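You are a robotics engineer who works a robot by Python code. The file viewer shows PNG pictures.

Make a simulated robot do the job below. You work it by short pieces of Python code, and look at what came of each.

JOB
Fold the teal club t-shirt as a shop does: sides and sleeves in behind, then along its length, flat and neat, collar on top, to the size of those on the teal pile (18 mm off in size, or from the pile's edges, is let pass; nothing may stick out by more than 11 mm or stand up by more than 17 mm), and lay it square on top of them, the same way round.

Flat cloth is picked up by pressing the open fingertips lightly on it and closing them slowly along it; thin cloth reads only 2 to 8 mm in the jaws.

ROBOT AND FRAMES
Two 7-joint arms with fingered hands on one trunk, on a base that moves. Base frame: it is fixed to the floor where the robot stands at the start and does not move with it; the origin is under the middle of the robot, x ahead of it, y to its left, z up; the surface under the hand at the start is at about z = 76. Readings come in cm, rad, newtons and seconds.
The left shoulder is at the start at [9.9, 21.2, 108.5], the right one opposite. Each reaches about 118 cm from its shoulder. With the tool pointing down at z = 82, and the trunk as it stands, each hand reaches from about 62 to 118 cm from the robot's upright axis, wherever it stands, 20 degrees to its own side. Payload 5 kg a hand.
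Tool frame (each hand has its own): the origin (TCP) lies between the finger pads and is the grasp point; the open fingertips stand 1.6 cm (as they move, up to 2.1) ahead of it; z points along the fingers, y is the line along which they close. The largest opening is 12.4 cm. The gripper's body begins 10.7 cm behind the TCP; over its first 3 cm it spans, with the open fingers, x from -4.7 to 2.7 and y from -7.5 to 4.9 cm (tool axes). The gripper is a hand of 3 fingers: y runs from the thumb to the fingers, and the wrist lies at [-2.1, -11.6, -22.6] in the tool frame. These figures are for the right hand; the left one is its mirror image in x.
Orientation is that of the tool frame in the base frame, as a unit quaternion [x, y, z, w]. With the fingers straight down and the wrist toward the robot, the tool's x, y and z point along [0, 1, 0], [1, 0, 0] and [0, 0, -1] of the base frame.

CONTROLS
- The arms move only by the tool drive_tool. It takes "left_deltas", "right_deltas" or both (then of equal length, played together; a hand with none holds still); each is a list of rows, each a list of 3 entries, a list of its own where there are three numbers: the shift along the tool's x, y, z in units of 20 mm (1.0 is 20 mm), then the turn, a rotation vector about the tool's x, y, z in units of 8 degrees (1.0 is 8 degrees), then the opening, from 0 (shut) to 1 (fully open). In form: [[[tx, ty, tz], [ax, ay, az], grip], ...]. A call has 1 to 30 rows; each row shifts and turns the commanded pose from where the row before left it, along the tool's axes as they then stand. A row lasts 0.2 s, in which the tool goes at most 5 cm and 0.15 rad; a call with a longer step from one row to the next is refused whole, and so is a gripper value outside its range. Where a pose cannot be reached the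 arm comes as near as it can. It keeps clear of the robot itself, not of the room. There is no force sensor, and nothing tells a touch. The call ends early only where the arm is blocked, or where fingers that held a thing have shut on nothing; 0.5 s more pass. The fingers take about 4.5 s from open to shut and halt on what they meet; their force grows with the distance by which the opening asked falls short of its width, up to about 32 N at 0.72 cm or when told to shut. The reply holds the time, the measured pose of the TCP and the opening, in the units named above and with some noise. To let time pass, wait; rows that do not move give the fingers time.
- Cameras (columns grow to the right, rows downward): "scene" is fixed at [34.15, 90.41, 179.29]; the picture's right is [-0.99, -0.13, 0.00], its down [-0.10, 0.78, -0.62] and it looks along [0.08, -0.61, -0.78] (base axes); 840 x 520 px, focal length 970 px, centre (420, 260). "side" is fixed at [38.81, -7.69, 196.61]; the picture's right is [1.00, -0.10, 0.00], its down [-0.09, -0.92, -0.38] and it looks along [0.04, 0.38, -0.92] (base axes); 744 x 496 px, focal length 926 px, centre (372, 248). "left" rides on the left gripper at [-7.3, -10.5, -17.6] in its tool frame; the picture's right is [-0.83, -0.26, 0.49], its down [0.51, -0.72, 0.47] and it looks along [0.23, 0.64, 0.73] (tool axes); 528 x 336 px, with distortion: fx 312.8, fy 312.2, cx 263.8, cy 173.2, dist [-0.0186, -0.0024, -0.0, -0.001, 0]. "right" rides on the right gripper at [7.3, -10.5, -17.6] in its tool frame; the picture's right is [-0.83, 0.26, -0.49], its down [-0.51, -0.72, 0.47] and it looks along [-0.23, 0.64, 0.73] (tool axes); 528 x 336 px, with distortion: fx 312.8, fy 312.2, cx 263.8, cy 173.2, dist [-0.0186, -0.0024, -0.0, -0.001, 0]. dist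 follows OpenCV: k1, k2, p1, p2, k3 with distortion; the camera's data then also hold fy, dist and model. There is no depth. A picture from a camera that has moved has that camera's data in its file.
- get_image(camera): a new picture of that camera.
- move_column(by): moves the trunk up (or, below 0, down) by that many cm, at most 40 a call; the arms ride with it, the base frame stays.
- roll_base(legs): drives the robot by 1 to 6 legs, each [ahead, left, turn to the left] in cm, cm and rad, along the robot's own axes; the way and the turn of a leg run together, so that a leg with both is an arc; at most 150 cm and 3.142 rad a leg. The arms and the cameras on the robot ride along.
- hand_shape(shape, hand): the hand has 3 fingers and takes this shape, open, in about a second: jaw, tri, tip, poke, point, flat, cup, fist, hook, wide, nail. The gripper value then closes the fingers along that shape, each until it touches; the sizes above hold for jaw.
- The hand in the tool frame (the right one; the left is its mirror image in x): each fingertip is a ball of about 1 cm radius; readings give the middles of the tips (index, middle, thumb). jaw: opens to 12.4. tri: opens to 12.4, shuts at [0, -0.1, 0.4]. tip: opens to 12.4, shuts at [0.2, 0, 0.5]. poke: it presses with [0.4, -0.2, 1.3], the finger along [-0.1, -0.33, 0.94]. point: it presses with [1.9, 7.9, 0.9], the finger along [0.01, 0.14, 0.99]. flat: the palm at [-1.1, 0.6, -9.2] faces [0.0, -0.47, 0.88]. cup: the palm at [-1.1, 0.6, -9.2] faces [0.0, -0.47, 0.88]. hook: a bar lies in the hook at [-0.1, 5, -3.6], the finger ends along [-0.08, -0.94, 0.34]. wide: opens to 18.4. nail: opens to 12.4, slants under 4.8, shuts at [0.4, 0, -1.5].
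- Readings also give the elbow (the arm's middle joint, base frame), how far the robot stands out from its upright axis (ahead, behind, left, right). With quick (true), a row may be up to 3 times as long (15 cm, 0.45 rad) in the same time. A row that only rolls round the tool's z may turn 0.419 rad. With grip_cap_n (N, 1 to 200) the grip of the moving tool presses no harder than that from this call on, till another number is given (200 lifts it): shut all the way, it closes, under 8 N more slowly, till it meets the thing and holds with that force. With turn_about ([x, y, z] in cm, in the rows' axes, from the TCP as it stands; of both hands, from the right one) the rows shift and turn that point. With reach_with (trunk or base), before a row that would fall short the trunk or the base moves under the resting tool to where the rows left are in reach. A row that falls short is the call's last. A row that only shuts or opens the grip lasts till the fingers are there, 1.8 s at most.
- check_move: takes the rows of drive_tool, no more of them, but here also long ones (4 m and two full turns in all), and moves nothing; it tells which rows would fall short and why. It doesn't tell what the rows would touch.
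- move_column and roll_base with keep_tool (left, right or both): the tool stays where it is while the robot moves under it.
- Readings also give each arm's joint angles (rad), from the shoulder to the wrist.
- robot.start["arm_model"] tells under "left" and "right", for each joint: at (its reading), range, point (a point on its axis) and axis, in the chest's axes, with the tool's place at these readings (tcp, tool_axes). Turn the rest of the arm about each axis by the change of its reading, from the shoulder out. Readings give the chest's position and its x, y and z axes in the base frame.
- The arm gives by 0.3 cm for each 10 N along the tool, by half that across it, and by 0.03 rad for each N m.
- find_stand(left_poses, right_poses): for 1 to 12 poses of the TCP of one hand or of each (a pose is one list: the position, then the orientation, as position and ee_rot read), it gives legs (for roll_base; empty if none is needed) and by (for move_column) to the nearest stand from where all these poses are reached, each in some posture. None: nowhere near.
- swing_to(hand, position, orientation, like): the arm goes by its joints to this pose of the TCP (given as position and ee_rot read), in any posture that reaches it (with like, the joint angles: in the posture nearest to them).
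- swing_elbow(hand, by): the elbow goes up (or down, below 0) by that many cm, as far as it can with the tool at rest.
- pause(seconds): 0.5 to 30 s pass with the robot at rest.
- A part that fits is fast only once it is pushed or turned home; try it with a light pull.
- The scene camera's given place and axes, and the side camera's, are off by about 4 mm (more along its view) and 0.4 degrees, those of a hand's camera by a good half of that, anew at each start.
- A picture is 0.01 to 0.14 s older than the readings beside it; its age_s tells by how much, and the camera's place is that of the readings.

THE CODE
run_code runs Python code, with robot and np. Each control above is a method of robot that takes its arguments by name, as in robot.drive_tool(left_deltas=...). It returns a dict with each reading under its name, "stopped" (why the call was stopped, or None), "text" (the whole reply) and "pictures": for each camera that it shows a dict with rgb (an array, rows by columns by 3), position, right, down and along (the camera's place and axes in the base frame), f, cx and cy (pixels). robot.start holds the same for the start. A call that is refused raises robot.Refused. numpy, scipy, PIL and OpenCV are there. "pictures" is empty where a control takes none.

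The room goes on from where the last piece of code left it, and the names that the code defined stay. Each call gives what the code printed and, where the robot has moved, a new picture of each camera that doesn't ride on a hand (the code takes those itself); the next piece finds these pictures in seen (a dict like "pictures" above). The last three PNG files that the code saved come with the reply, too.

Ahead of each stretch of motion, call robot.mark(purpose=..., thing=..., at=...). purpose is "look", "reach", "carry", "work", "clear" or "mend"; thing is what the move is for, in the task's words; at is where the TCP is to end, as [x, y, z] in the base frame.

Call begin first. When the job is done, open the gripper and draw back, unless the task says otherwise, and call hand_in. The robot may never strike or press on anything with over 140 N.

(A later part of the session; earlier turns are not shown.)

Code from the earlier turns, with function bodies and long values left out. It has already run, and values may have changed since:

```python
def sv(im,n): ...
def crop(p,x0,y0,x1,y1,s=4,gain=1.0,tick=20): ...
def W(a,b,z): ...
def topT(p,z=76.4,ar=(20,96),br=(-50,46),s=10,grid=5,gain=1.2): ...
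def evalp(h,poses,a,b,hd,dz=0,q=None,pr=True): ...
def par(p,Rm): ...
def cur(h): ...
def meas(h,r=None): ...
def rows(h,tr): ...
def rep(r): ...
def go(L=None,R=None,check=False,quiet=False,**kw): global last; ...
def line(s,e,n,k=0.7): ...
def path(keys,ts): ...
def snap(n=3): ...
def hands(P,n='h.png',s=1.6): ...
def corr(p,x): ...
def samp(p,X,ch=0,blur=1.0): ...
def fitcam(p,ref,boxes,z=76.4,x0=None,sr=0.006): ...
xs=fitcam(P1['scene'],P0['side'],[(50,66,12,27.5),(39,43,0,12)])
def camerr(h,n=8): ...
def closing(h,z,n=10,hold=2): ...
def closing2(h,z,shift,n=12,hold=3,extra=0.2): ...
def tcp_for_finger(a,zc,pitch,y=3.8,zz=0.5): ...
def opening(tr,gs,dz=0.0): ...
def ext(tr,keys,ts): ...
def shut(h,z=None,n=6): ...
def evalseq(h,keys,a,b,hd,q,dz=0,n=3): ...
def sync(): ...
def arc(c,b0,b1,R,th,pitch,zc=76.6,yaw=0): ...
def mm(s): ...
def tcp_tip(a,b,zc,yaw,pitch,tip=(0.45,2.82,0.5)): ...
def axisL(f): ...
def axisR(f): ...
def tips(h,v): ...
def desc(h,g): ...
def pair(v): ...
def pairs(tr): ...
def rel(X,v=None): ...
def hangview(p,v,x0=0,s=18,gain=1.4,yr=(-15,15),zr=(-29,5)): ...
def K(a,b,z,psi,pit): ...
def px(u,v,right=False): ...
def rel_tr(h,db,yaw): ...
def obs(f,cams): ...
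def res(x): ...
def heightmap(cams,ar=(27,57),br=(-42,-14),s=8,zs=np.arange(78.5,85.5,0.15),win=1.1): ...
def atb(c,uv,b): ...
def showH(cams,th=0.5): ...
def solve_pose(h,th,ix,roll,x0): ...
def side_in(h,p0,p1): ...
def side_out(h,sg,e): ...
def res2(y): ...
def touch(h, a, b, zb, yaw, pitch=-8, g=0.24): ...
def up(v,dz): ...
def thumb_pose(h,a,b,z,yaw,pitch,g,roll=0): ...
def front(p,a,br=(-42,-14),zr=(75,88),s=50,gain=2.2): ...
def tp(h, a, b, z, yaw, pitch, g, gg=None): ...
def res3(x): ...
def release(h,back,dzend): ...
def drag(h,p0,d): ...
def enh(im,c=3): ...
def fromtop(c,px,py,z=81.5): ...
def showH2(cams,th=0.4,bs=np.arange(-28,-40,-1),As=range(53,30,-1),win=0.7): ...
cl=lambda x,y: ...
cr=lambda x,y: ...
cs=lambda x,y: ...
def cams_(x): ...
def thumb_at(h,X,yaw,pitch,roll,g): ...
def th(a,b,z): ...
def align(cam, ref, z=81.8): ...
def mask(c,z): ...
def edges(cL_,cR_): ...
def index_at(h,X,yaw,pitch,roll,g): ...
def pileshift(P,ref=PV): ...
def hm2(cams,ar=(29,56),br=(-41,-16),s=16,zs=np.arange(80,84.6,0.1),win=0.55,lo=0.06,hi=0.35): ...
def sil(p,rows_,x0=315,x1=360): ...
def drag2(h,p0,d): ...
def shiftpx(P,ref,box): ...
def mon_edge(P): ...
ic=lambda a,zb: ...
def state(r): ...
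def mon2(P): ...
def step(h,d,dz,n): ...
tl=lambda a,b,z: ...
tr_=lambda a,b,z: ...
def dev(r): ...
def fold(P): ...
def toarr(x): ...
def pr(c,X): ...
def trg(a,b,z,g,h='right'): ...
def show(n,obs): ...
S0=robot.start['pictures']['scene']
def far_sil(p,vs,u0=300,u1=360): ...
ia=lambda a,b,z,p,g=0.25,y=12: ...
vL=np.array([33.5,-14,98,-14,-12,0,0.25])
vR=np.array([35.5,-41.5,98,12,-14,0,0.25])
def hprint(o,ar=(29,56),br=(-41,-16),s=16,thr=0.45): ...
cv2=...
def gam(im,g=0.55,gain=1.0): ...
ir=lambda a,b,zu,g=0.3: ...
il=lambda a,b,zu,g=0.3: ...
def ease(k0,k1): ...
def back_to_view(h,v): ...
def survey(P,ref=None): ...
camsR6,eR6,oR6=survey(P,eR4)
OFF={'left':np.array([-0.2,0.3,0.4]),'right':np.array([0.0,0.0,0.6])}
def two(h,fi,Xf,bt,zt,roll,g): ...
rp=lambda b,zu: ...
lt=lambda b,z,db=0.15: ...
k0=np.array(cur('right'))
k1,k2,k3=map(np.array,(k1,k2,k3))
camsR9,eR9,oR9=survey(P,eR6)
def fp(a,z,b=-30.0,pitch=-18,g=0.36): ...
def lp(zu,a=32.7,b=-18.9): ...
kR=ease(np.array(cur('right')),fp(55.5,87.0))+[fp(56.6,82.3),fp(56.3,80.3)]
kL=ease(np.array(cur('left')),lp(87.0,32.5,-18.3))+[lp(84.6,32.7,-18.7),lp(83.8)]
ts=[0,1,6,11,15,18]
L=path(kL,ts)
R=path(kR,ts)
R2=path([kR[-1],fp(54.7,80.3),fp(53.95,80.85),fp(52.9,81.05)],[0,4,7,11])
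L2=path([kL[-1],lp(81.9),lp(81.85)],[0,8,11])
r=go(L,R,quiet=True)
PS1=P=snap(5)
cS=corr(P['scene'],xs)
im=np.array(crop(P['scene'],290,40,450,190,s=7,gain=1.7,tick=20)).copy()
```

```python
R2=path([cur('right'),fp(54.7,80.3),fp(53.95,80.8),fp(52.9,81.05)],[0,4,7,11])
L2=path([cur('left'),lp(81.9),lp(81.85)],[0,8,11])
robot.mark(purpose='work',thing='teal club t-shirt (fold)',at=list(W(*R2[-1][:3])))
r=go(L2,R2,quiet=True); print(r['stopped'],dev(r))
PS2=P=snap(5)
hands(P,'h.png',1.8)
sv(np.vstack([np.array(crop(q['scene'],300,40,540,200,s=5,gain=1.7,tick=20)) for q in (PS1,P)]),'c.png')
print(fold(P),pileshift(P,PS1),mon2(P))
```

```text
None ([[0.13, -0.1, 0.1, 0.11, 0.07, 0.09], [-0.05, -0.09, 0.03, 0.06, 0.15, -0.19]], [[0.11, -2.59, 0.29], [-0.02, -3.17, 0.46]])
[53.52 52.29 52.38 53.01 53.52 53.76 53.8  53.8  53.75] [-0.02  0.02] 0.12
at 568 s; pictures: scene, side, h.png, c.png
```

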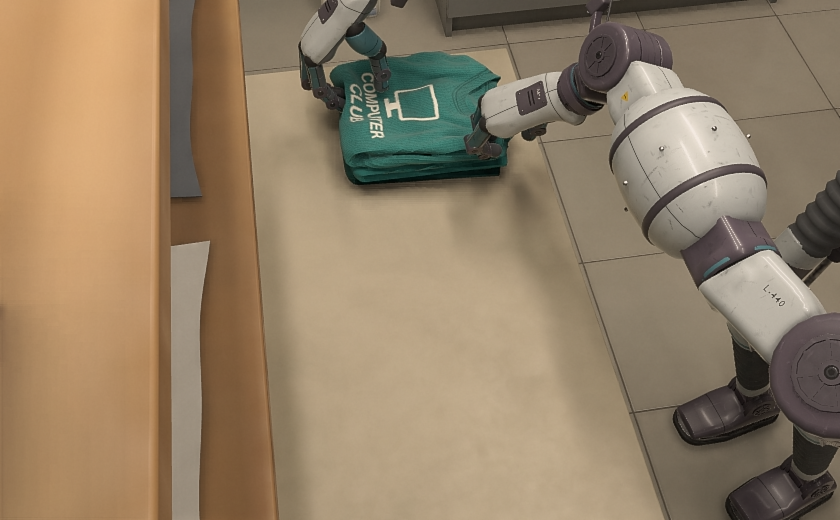

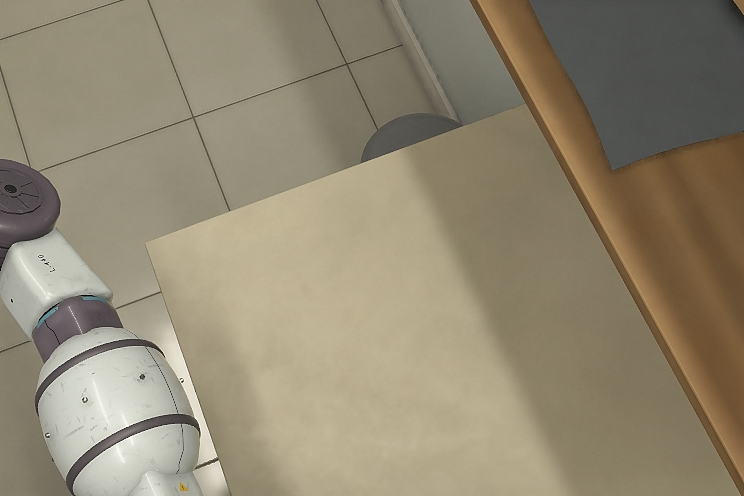

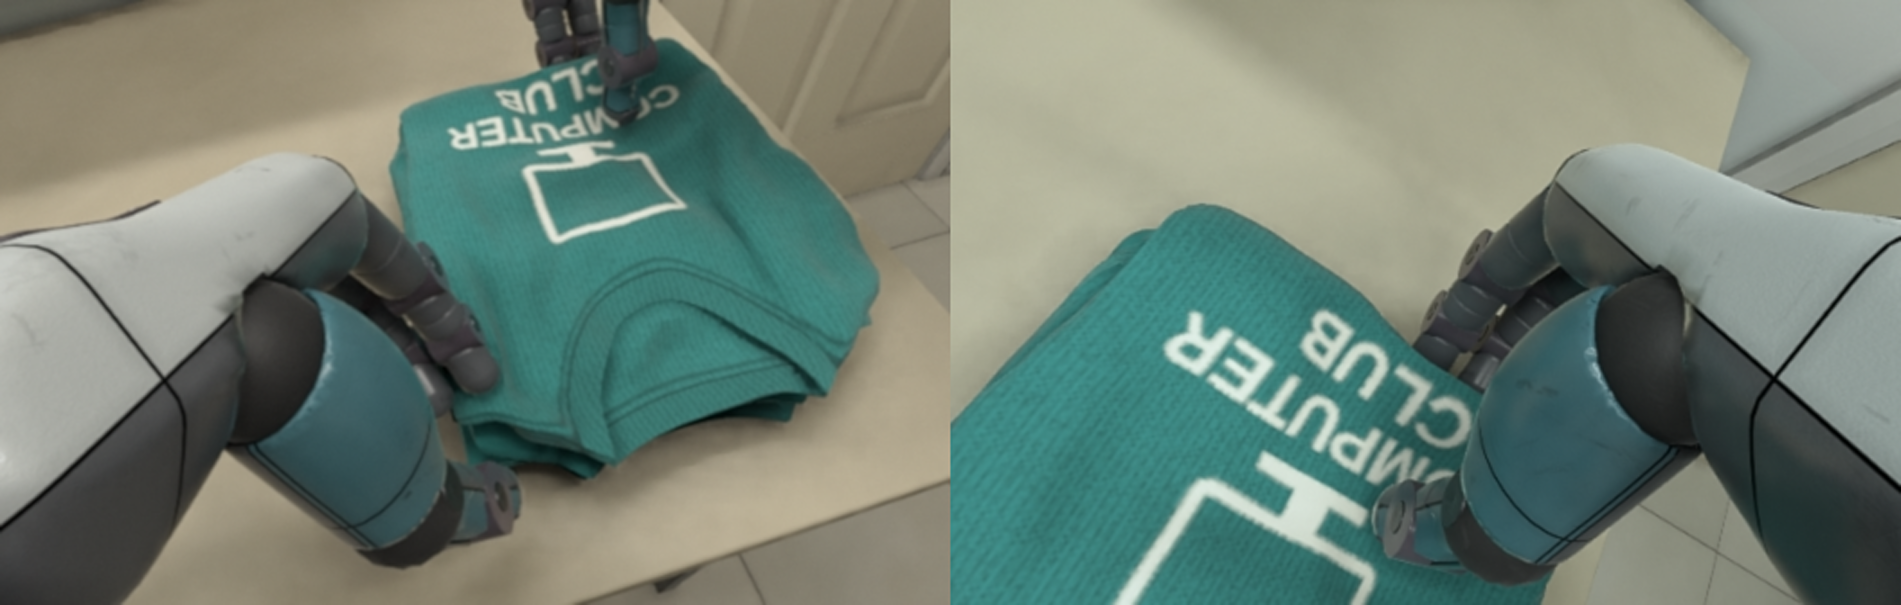

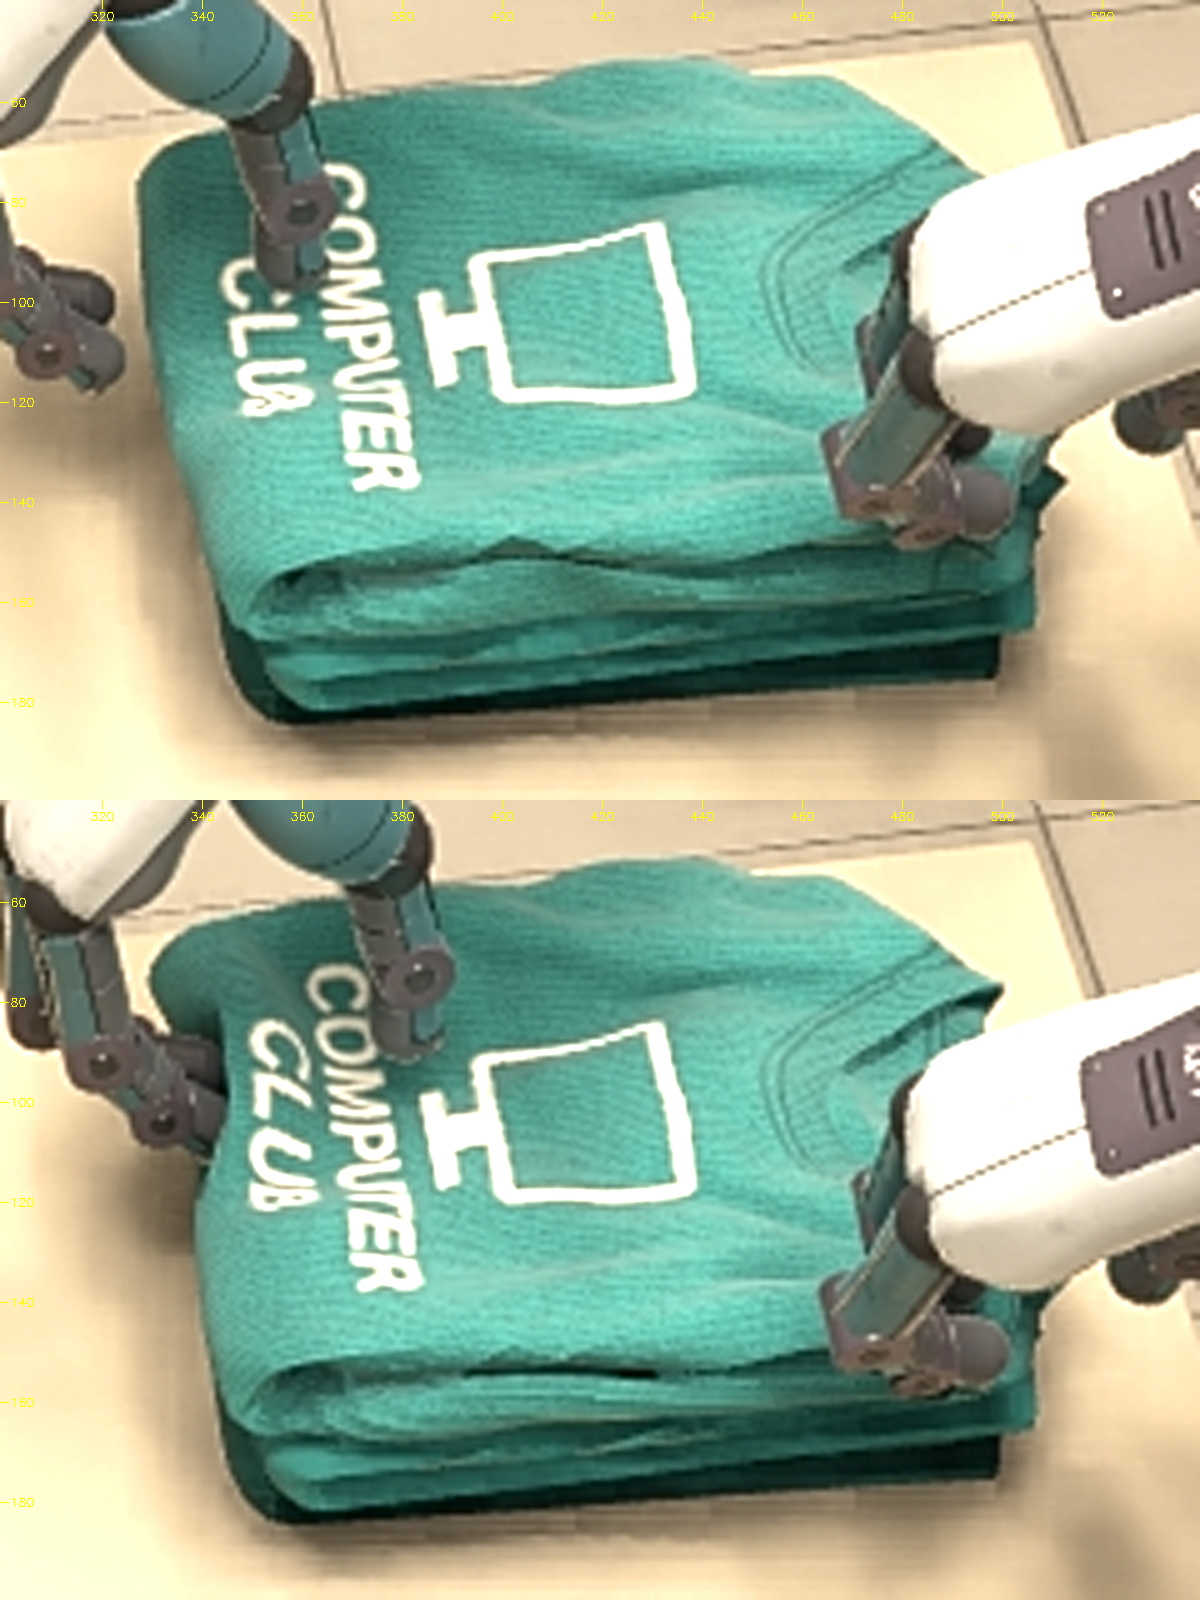

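```python
at=36.2
k0=np.array(cur('right')); kA=fp(55.6,85.5); kB=np.array(th(at+1.5,-43.0,87.0))
kR=[k0,fp(53.7,81.4),fp(55.3,82.6),kA,kA+0.5*(kB-kA)+np.array([0,0,2.0,0,0,0,0]),kB,th(at,-42.3,81.6),th(at,-41.5,80.15)]
R=path(kR,[0,3,6,9,15,21,25,27])
k0=np.array(cur('left')); k1=np.array(up(k0,1.3)); k2=np.array(up(k0,5))
L=path([k0,k1,k2,k2+0.55*(vL-k2),k2+0.95*(vL-k2),vL,vL],[0,4,8,13,17,18,27])
print(np.round(np.abs(np.diff(np.array([kR[0]]+list(R)),axis=0)).max(0),2))
c=go(L,R,check=True,quiet=True)
robot.mark(purpose='reach',thing='teal club t-shirt (right edge)',at=list(W(*R[-1][:3])))
r=go(L,R,quiet=True); print(r['stopped'],dev(r))
PS3=P=snap(5)
hands(P,'h.png',1.8)
sv(topT(P['scene'],z=81.5,ar=(24,62),br=(-46,-10),s=24,grid=2,gain=1.6),'t.png')
print(fold(P),pileshift(P,PS1),mon2(P))
```

```text
[1.32 1.51 1.63 3.48 1.52 3.05 0.  ]
every row is in reach
left fingertips at the last pose, as now bent (base frame): [[38.6, -4.6, 97.1], [38.5, -2.3, 97.2], [33.6, -3.9, 98.4]]
right fingertips at the last pose, as now bent (base frame): [[53.2, -30.1, 80.8], [52.6, -32.2, 79.7], [46.8, -29.4, 80.9]]
None ([[0.17, -0.14, 0.09, -0.02, 0.31, -0.05], [0.0, -0.06, 0.06, -0.2, 0.03, -0.02]], [[0.11, -2.59, 0.29], [-0.06, -3.55, 0.45]])
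[54.   53.78 53.8  53.69 54.04 54.12 53.94 53.93 53.82] [-0.25  0.14] 0.12
at 575 s; pictures: scene, side, h.png, t.png
```

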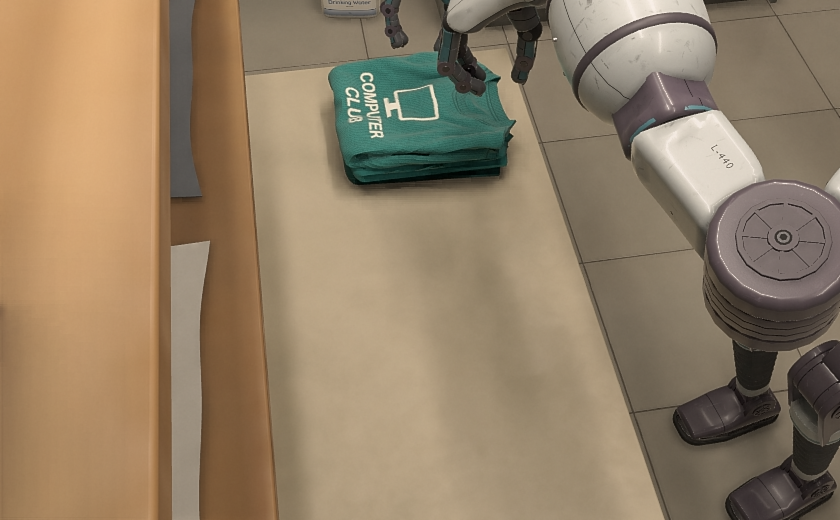

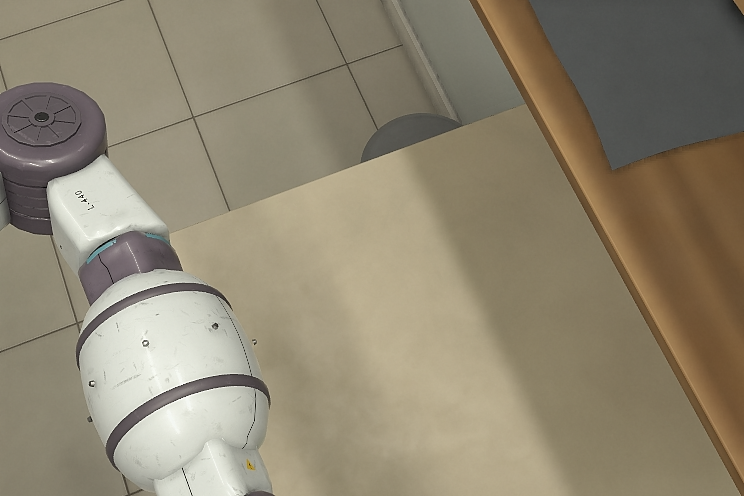

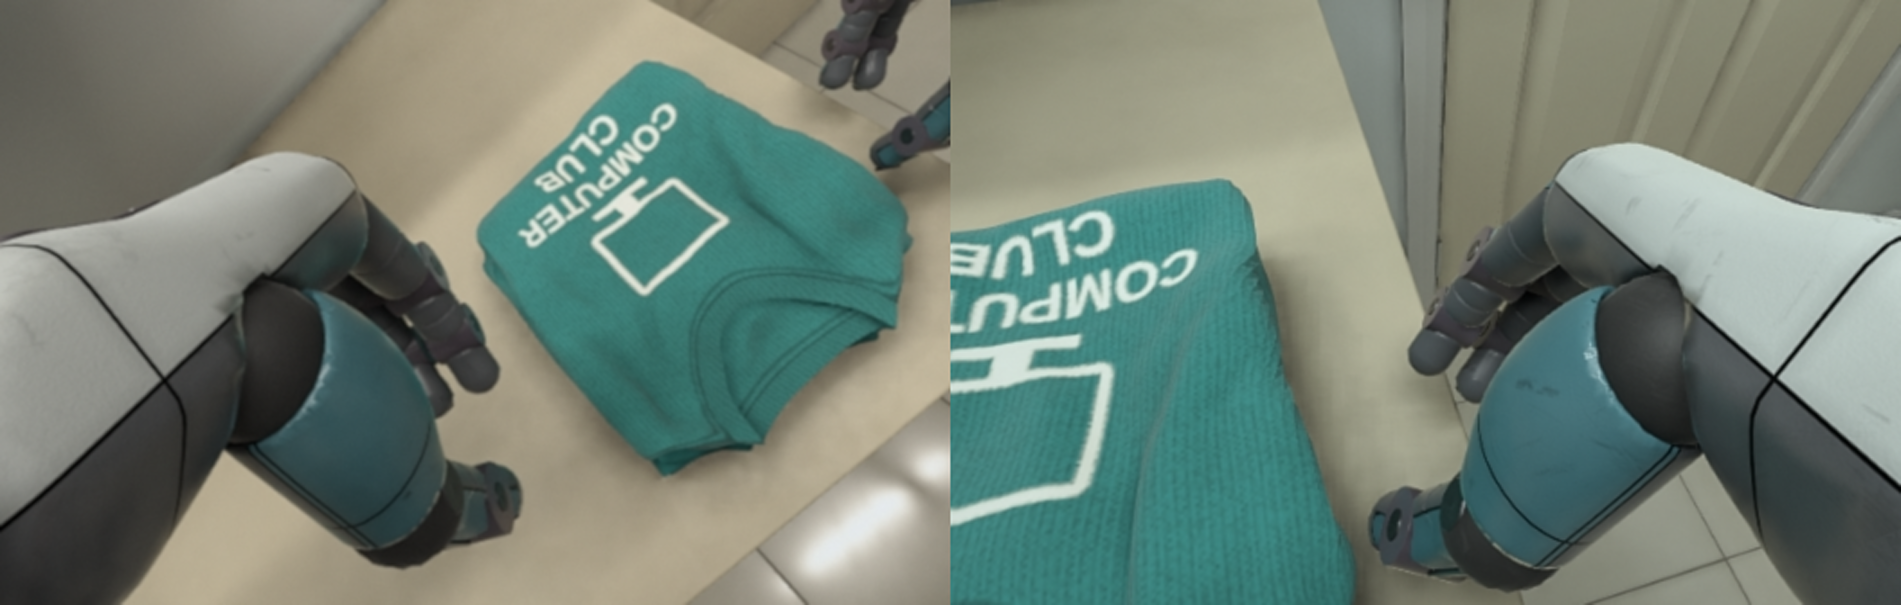

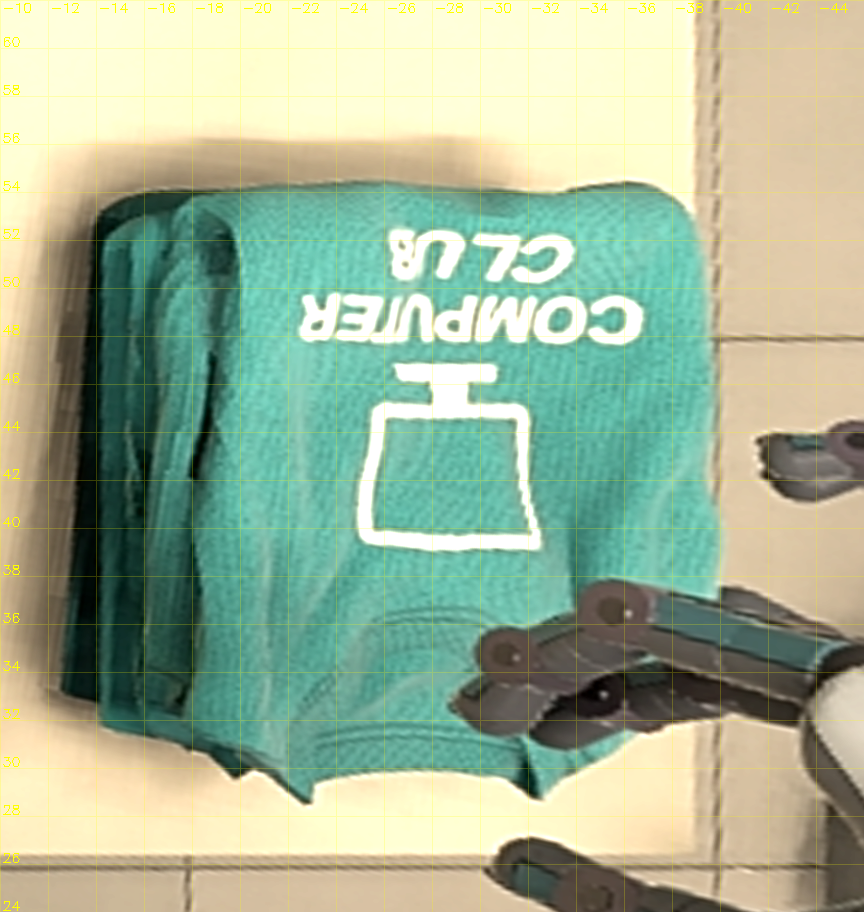

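```python
R2=path([cur('right'),th(at,-40.3,80.3),th(at,-39.5,80.8),th(at,-38.6,81.05),th(at,-37.85,81.1)],[0,3,6,9,12])
robot.mark(purpose='work',thing='teal club t-shirt (right edge)',at=list(W(*R2[-1][:3])))
r=go(None,R2,quiet=True); print(r['stopped'],dev(r))
k0=np.array(cur('right')); k1=np.array(th(at,-38.8,81.9)); k2=np.array(th(at,-40.9,84.2)); k3=np.array(th(at,-42.0,88.0))
R3=path([k0,k1,k2,k3,k3+0.5*(vR-k3),k3+0.95*(vR-k3),vR],[0,3,7,10,15,19,20])
robot.mark(purpose='clear',thing='teal club t-shirt',at=list(W(*vR[:3])))
r=go(None,R3,quiet=True); print(r['stopped'],dev(r))
PS4=P=snap(8)
camsS4,eS4,oS4=survey(P,eR9)
print(pileshift(P,PS3))
```

```text
None ([[0.15, -0.15, 0.09, 0.07, 0.3, -0.04], [-0.07, -0.13, 0.07, -0.2, 0.03, -0.02]], [[0.11, -2.59, 0.29], [-0.06, -3.55, 0.45]])
None ([[0.17, -0.15, 0.07, -0.02, 0.31, -0.05], [-0.06, -0.0, 0.04, -0.02, -0.14, -0.24]], [[0.11, -2.59, 0.29], [-0.04, -2.49, 0.32]])
[[ 31.   -17.73 -37.35  19.62 -17.7  -37.42]
 [ 32.   -17.48 -38.67  21.2  -17.53 -38.7 ]
 [ 33.   -17.38 -38.92  21.55 -17.5  -39.17]
 [ 34.   -17.32 -39.03  21.7  -17.48 -39.5 ]
 [ 35.   -17.28 -39.03  21.75 -17.38 -39.78]
 [ 36.   -17.3  -38.72  21.42 -17.35 -39.75]
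 [ 37.   -17.28 -38.8   21.52 -17.3  -39.58]
 [ 38.   -17.28 -39.08  21.8  -17.28 -39.48]
 [ 39.   -17.28 -39.15  21.88 -17.3  -39.4 ]
 [ 40.   -17.28 -39.1   21.82 -17.35 -39.22]
 [ 41.   -17.3  -38.98  21.68 -17.42 -39.05]
 [ 42.   -17.32 -38.83  21.5  -17.55 -38.88]
 [ 43.   -17.4  -38.7   21.3  -17.68 -38.72]
 [ 44.   -17.48 -38.72  21.25 -17.68 -38.75]
 [ 45.   -17.55 -38.65  21.1  -17.68 -38.65]
 [ 46.   -17.62 -38.55  20.92 -17.73 -38.55]
 [ 47.   -17.65 -38.42  20.77 -17.73 -38.4 ]
 [ 48.   -17.65 -38.35  20.7  -17.62 -38.35]
 [ 49.   -17.6  -38.4   20.8  -17.58 -38.38]
 [ 50.   -17.65 -38.55  20.9  -17.62 -38.53]
 [ 51.   -18.45 -38.53  20.08 -18.38 -38.48]
 [ 52.   -18.73 -38.42  19.7  -18.62 -38.35]
 [ 53.   -19.08 -38.25  19.18 -18.98 -38.2 ]
 [ 54.   -25.92 -37.83  11.9  -27.55 -37.83]]
      -17  -18  -19  -20  -21  -22  -23  -24  -25  -26  -27  -28  -29  -30  -31  -32  -33  -34  -35  -36  -37  -38  -39  -40
  54    .    .    .    .    .    .    .    .    .    .    .    .    .    .    .    .    .    .    .    .    .    .    .    .
  53    .    .    .    .    .    .    .    .    .    .    .    .    .    .    .    .  2.5  2.4  2.4  2.3  2.2    .    .    .
  52    .    .    .  2.1  2.2  2.2  2.2  2.2    .    .    .    .    .    .    .    .  2.3  2.3  2.3  2.2  2.2    .    .    .
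  51    .    .  1.9  2.1  2.1  2.1  2.2  2.2  2.1    .    .    .  1.4    .    .    .  2.1  2.0  2.0  2.0  2.2  2.0    .    .
  50    .    .  2.1  2.1  2.1  2.1  2.2  2.2    .    .    .  1.1  1.0    .    .    .  1.7  1.7  1.8  1.9  2.2  2.1    .    .
  49    .    .    .  2.2  2.2    .    .    .    .    .    .    .    .    .    .    .    .    .    .  2.0  2.3  2.3    .    .
  48    .    .    .  2.3  2.2  1.5  1.3  1.1    .    .    .    .    .    .    .    .    .    .    .  2.6  2.6    .    .    .
  47    .    .    .  2.3  2.2  1.8  1.6  1.5  1.4  1.4    .    .    .    .  0.9  1.0  1.3  1.4  1.9  2.6  2.8    .    .    .
  46    .    .  2.3  2.3  2.2  1.8  1.6  1.6  1.6    .    .    .    .    .  1.0  1.1  1.3  1.5  2.1  2.4  2.9    .    .    .
  45    .    .  2.4  2.4  2.3  1.7  1.7  1.8    .    .    .    .    .    .    .  1.1  1.3  1.6  2.1  2.6  3.0    .    .    .
  44    .    .  2.5  2.4  2.4  1.8  1.9  1.9    .  1.6  1.4  1.4  1.4  1.6    .    .  1.5  1.7  2.3  2.9  3.0  2.5    .    .
  43    .    .  2.5  2.5  2.4  1.9  1.9  1.9    .  1.5  1.4  1.4  1.5  1.6  1.6    .  1.3  1.8  2.7  2.9  2.9  2.6    .    .
  42    .  2.5  2.5  2.4  2.4  1.9  1.9  1.8    .  1.6  1.5  1.5  1.6  1.8  1.6    .  1.3  1.7  2.7  2.9  2.7  2.6    .    .
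  41    .  2.4  2.5  2.4  2.3  2.0  1.9  1.7    .  1.6  1.7  1.7  1.8  2.0  1.8    .  1.3  2.1  2.8  2.9  2.7  2.7    .    .
  40    .  2.6  2.6  2.3  2.2  2.1  2.0  1.7    .  1.9  1.9  1.9  1.9  2.0    .  1.8  1.5  2.0  2.8  2.9  2.8  2.8    .    .
  39    .  2.7  2.7  2.1  2.2  2.1  2.0  1.8  2.0  2.0  2.1  2.1  2.1  2.2  2.2  1.8  2.0  2.0  2.8  2.8  2.8  2.8    .    .
  38    .  2.8  2.8  2.1  2.1  2.0  1.9  1.8  1.9  2.0  2.0  2.1  2.1  2.2  2.2  2.0  2.0  2.0  2.7  2.7  2.8  2.9    .    .
  37    .  2.8  2.8  2.2  2.1  1.9  1.8  1.8  1.8  1.7  1.9  1.9  1.9  2.0  2.0  1.9  2.0  1.9  2.6  2.6  2.8  3.1    .    .
  36    .  2.8  2.8  1.9  1.7  1.7  1.7  1.7  1.5  1.5  1.6  1.8  1.8  1.7  1.7  1.7  2.0  2.2  2.5  2.5  3.1  2.9    .    .
  35    .  2.9  2.8  1.9  1.7  1.6  1.7  1.7  1.5  1.2  1.2  1.4  1.5  1.5  1.4  1.4  1.9  2.1  2.3  2.3  3.0    .    .    .
  34    .  2.9  2.8  1.9  1.8  1.5  1.7  1.7  1.3  1.1  1.1  1.0  0.9  1.0  1.2  1.2  1.3  2.0  2.1  2.1  2.9    .    .    .
  33    .  2.8  2.8  1.9  1.6  1.4  1.5  1.4  1.3  1.1  1.0  0.9  0.7  0.8  0.7  0.9  1.1  1.3  2.0  2.2  2.7    .    .    .
  32    .  1.4  2.8  2.3  1.5  1.3  1.3  1.1  1.2  1.1  0.1  0.0  0.0  0.1  0.7  0.7  1.1  1.3  1.6    .    .    .    .    .
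  31    .    .  1.4  1.0  1.4  1.3  0.9  0.8  0.9  0.0  0.0  0.0  0.0  0.0  0.3  0.7  0.9  1.3  1.4    .    .    .    .    .
  30    .    .    .    .  1.3  1.2  0.9  0.9  0.8  0.0  0.0  0.0  0.0  0.0  0.3  0.9  1.0  1.2  1.2    .    .    .    .    .
median 81.89999999999989 max 83.09999999999982 p97 82.89999999999984
[54.   53.78 53.79 53.7  54.04 54.12 53.97 53.92 53.8 ]
[0.01 0.01]
at 582 s; pictures: scene, side, t.png, h.png
```

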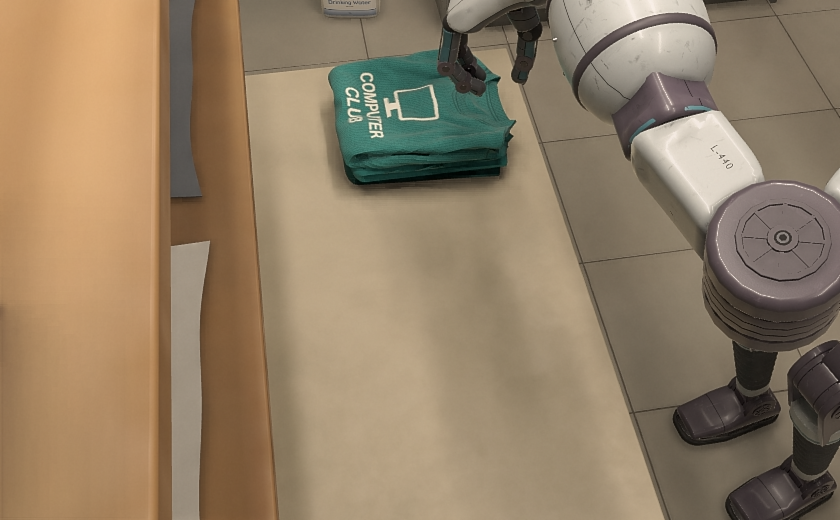

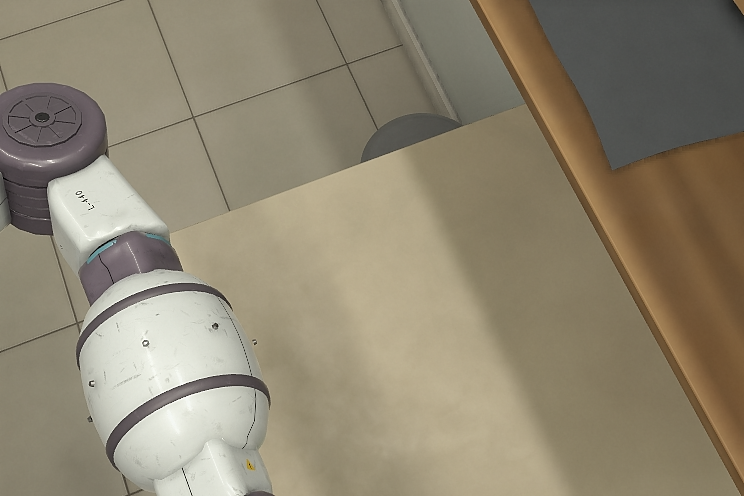

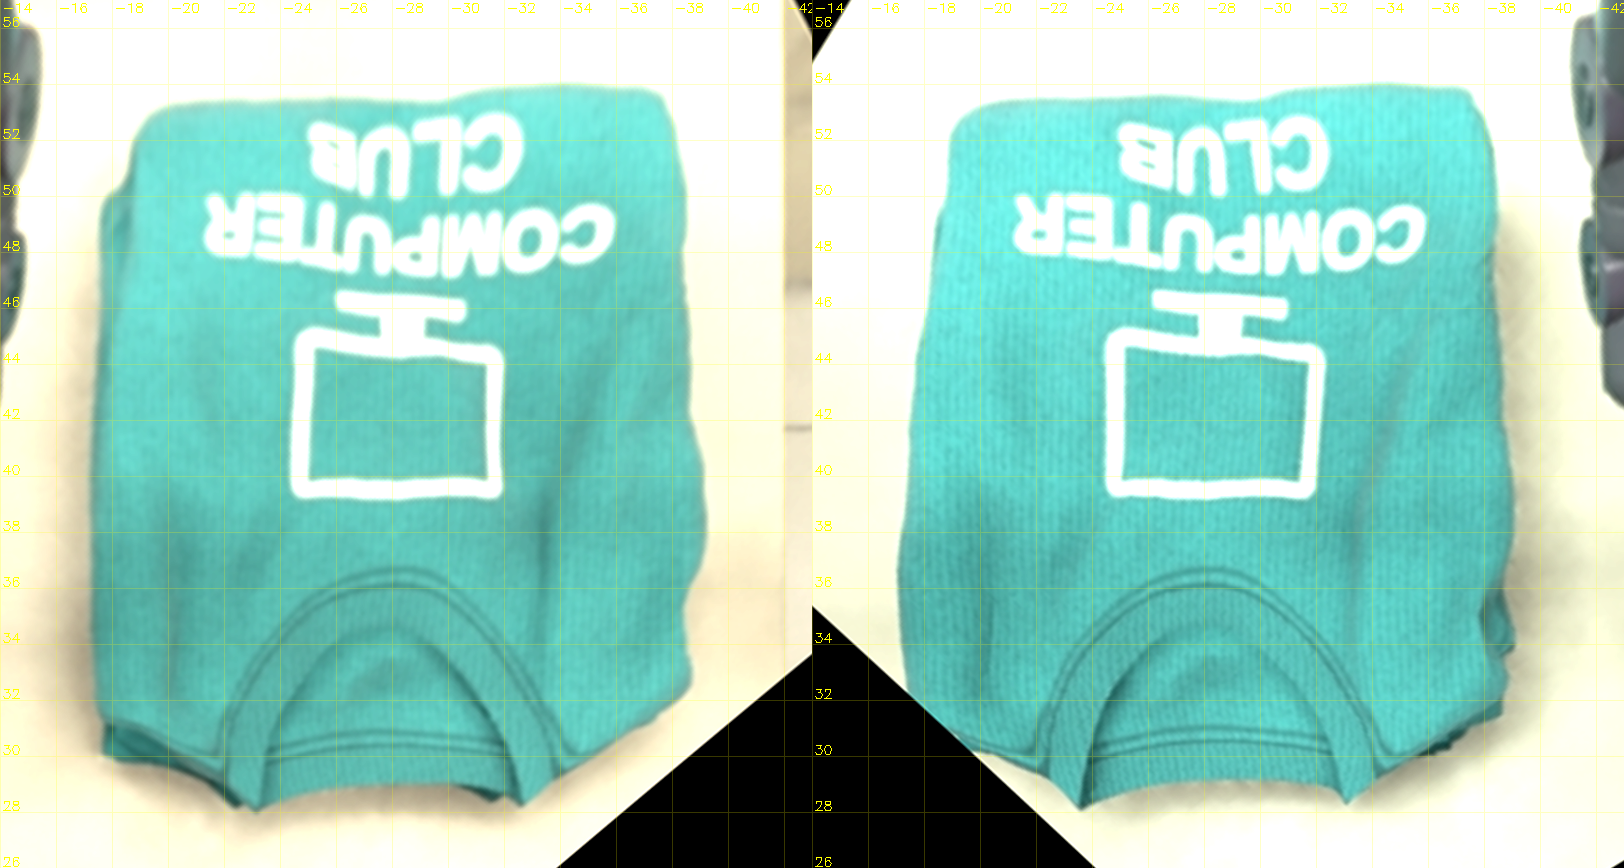

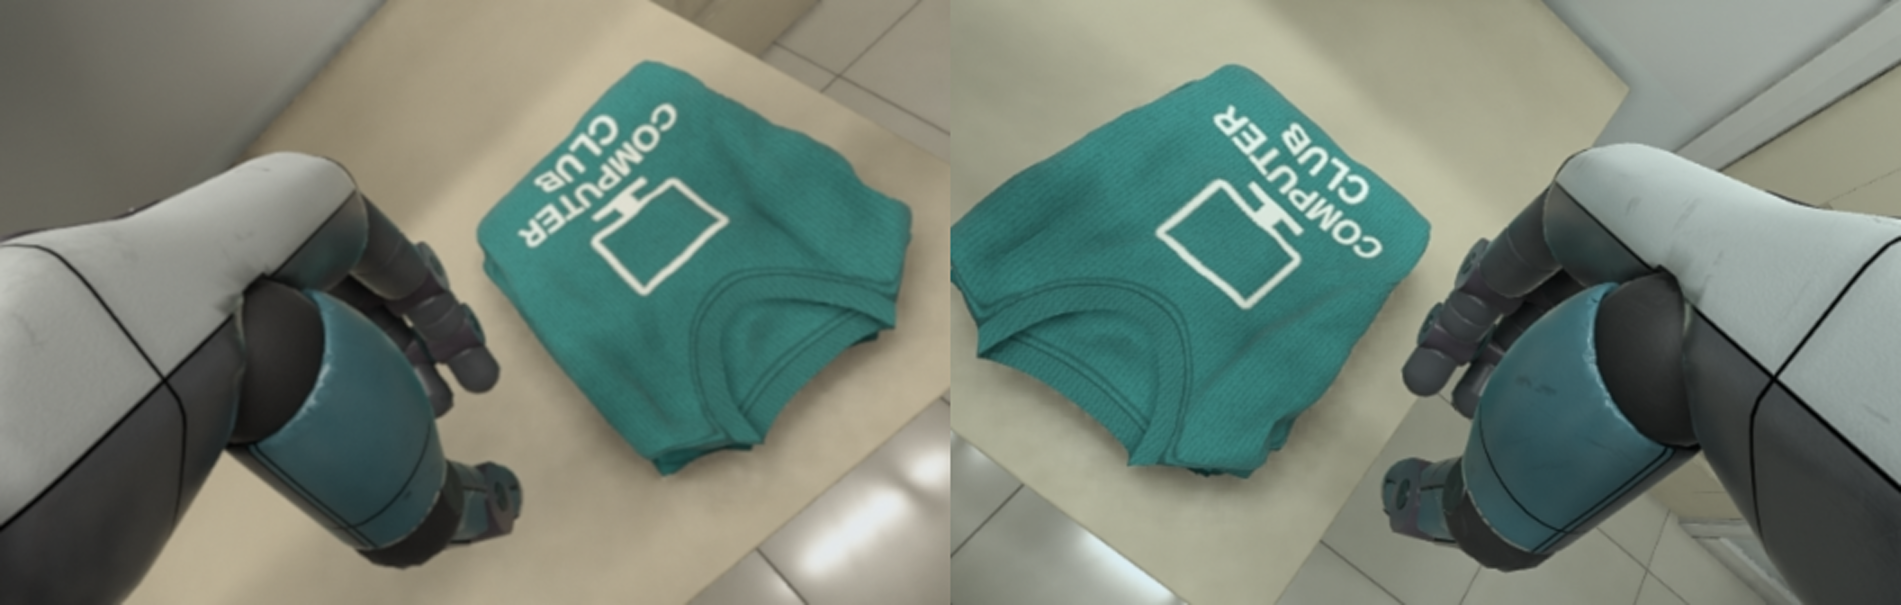

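```python
eL=np.array([24.5,-7.5,101,-10,-6,0,1.0]); eR_=np.array([26.5,-42.0,101,10,-6,0,1.0])
L=path(ease(np.array(cur('left')),eL),[0,2,9,17]); R=path(ease(np.array(cur('right')),eR_),[0,2,9,17])
c=go(L,R,check=True,quiet=True)
if c['text'].startswith('every row'):
    robot.mark(purpose='clear',thing='teal club t-shirt',at=list(W(*eR_[:3])))
    r=go(L,R,quiet=True); print(r['stopped'],r['left_gripper_width'],r['right_gripper_width'])
PF1=P=snap(8)
print(fold(P),pileshift(P,PS4),mon2(P))
hands(P,'h.png',1.8)
sv(np.vstack([np.array(crop(S0,310,35,540,200,s=5,gain=1.6,tick=20)),np.array(crop(P['scene'],310,35,540,200,s=5,gain=1.6,tick=20))]),'c.png')
```

```text
every row is in reach
left fingertips at the last pose, as now bent (base frame): [[28.2, -0.8, 100.3], [27.9, 1.5, 100.5], [23.1, -0.5, 101.1]]
right fingertips at the last pose, as now bent (base frame): [[39.1, -30.9, 100.3], [40.4, -32.9, 100.4], [35.1, -33.8, 101.0]]
None 11.31 11.56
[54.   53.78 53.81 53.7  54.04 54.11 53.94 53.93 53.8 ] [ 0.05 -0.12] 0.12
at 587 s; pictures: scene, side, h.png, c.png
```

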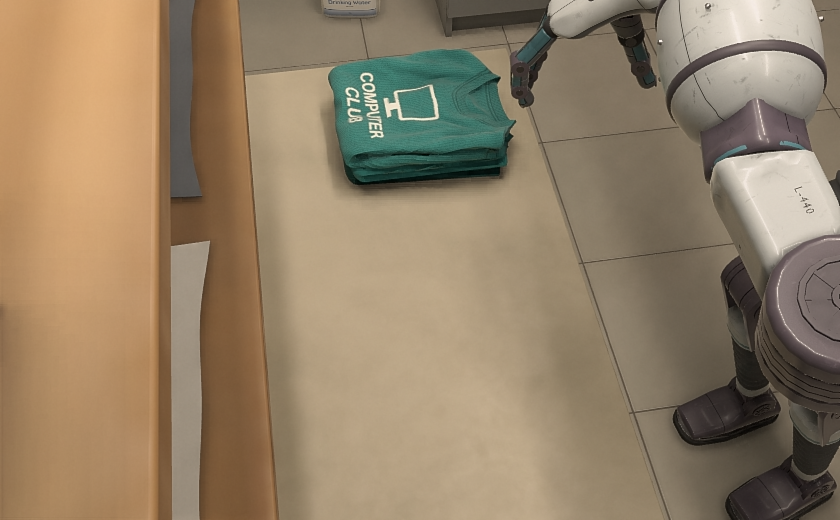

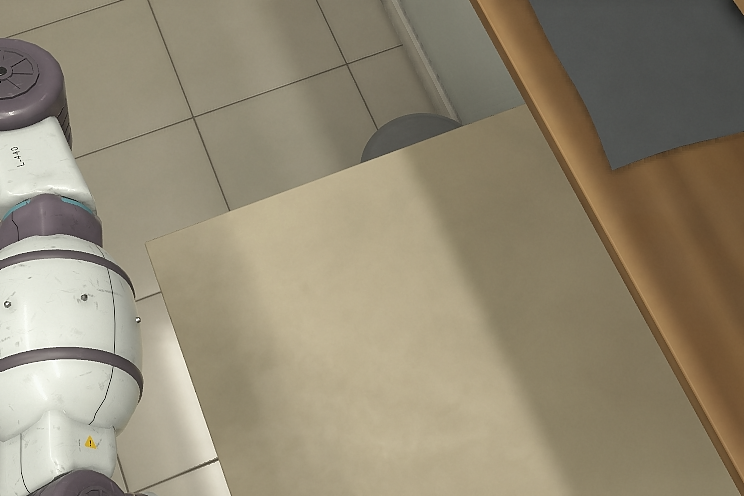

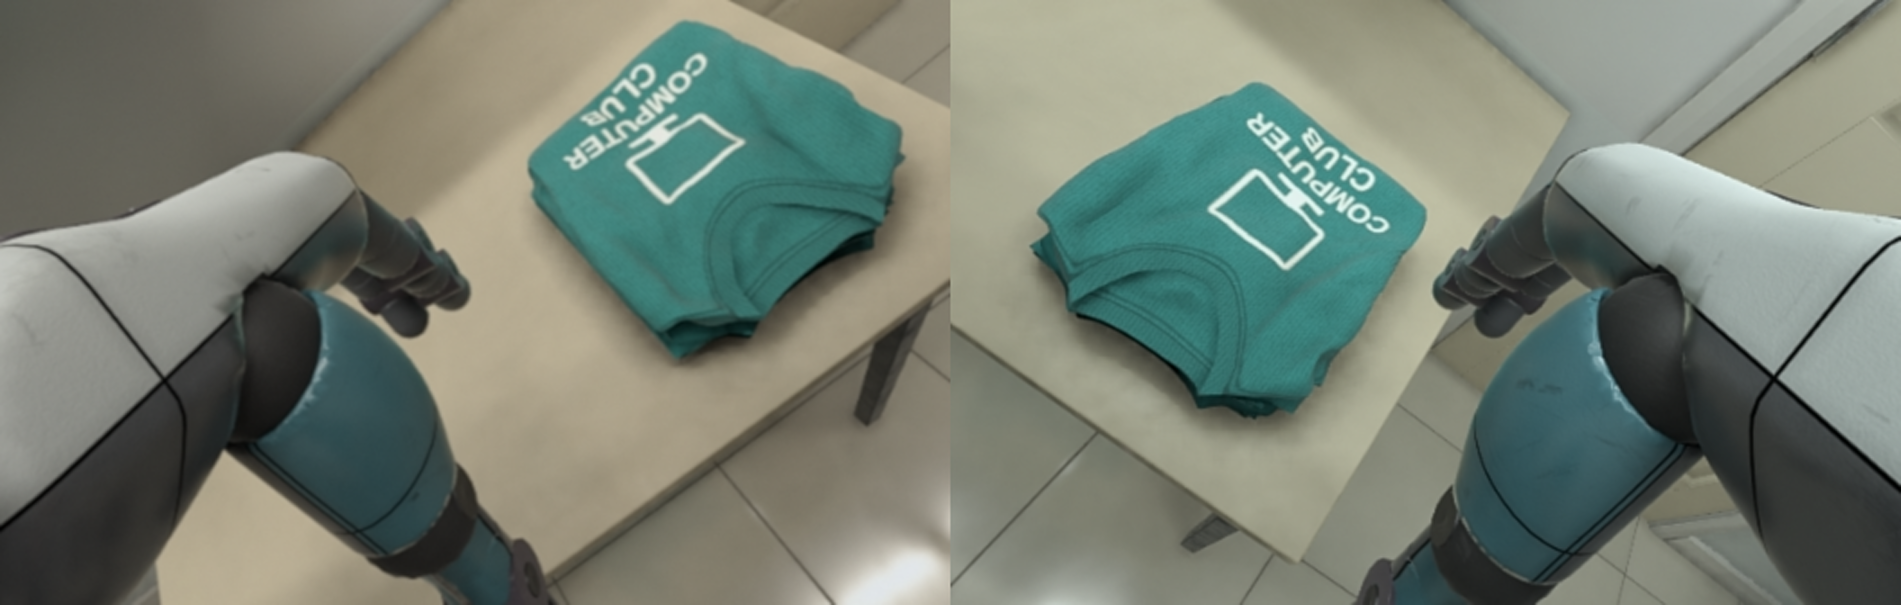

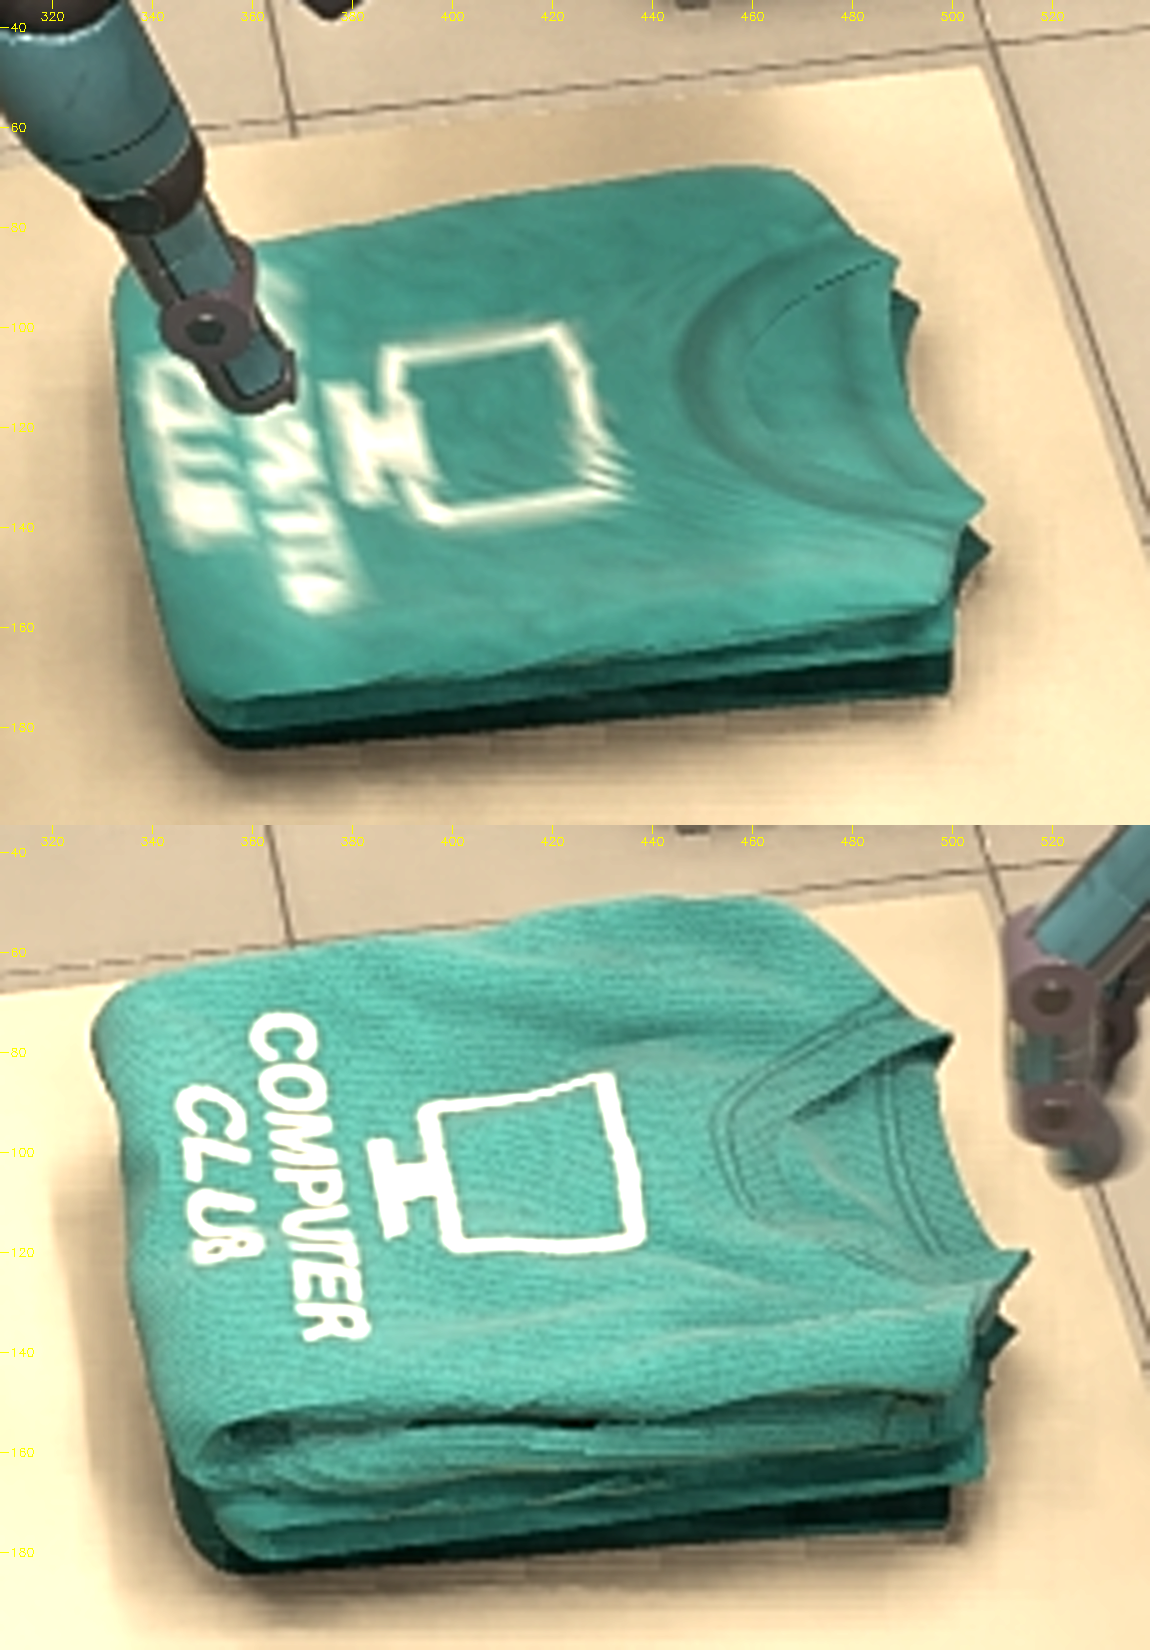

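Request:
hand_in()

```text
Handed in.
```

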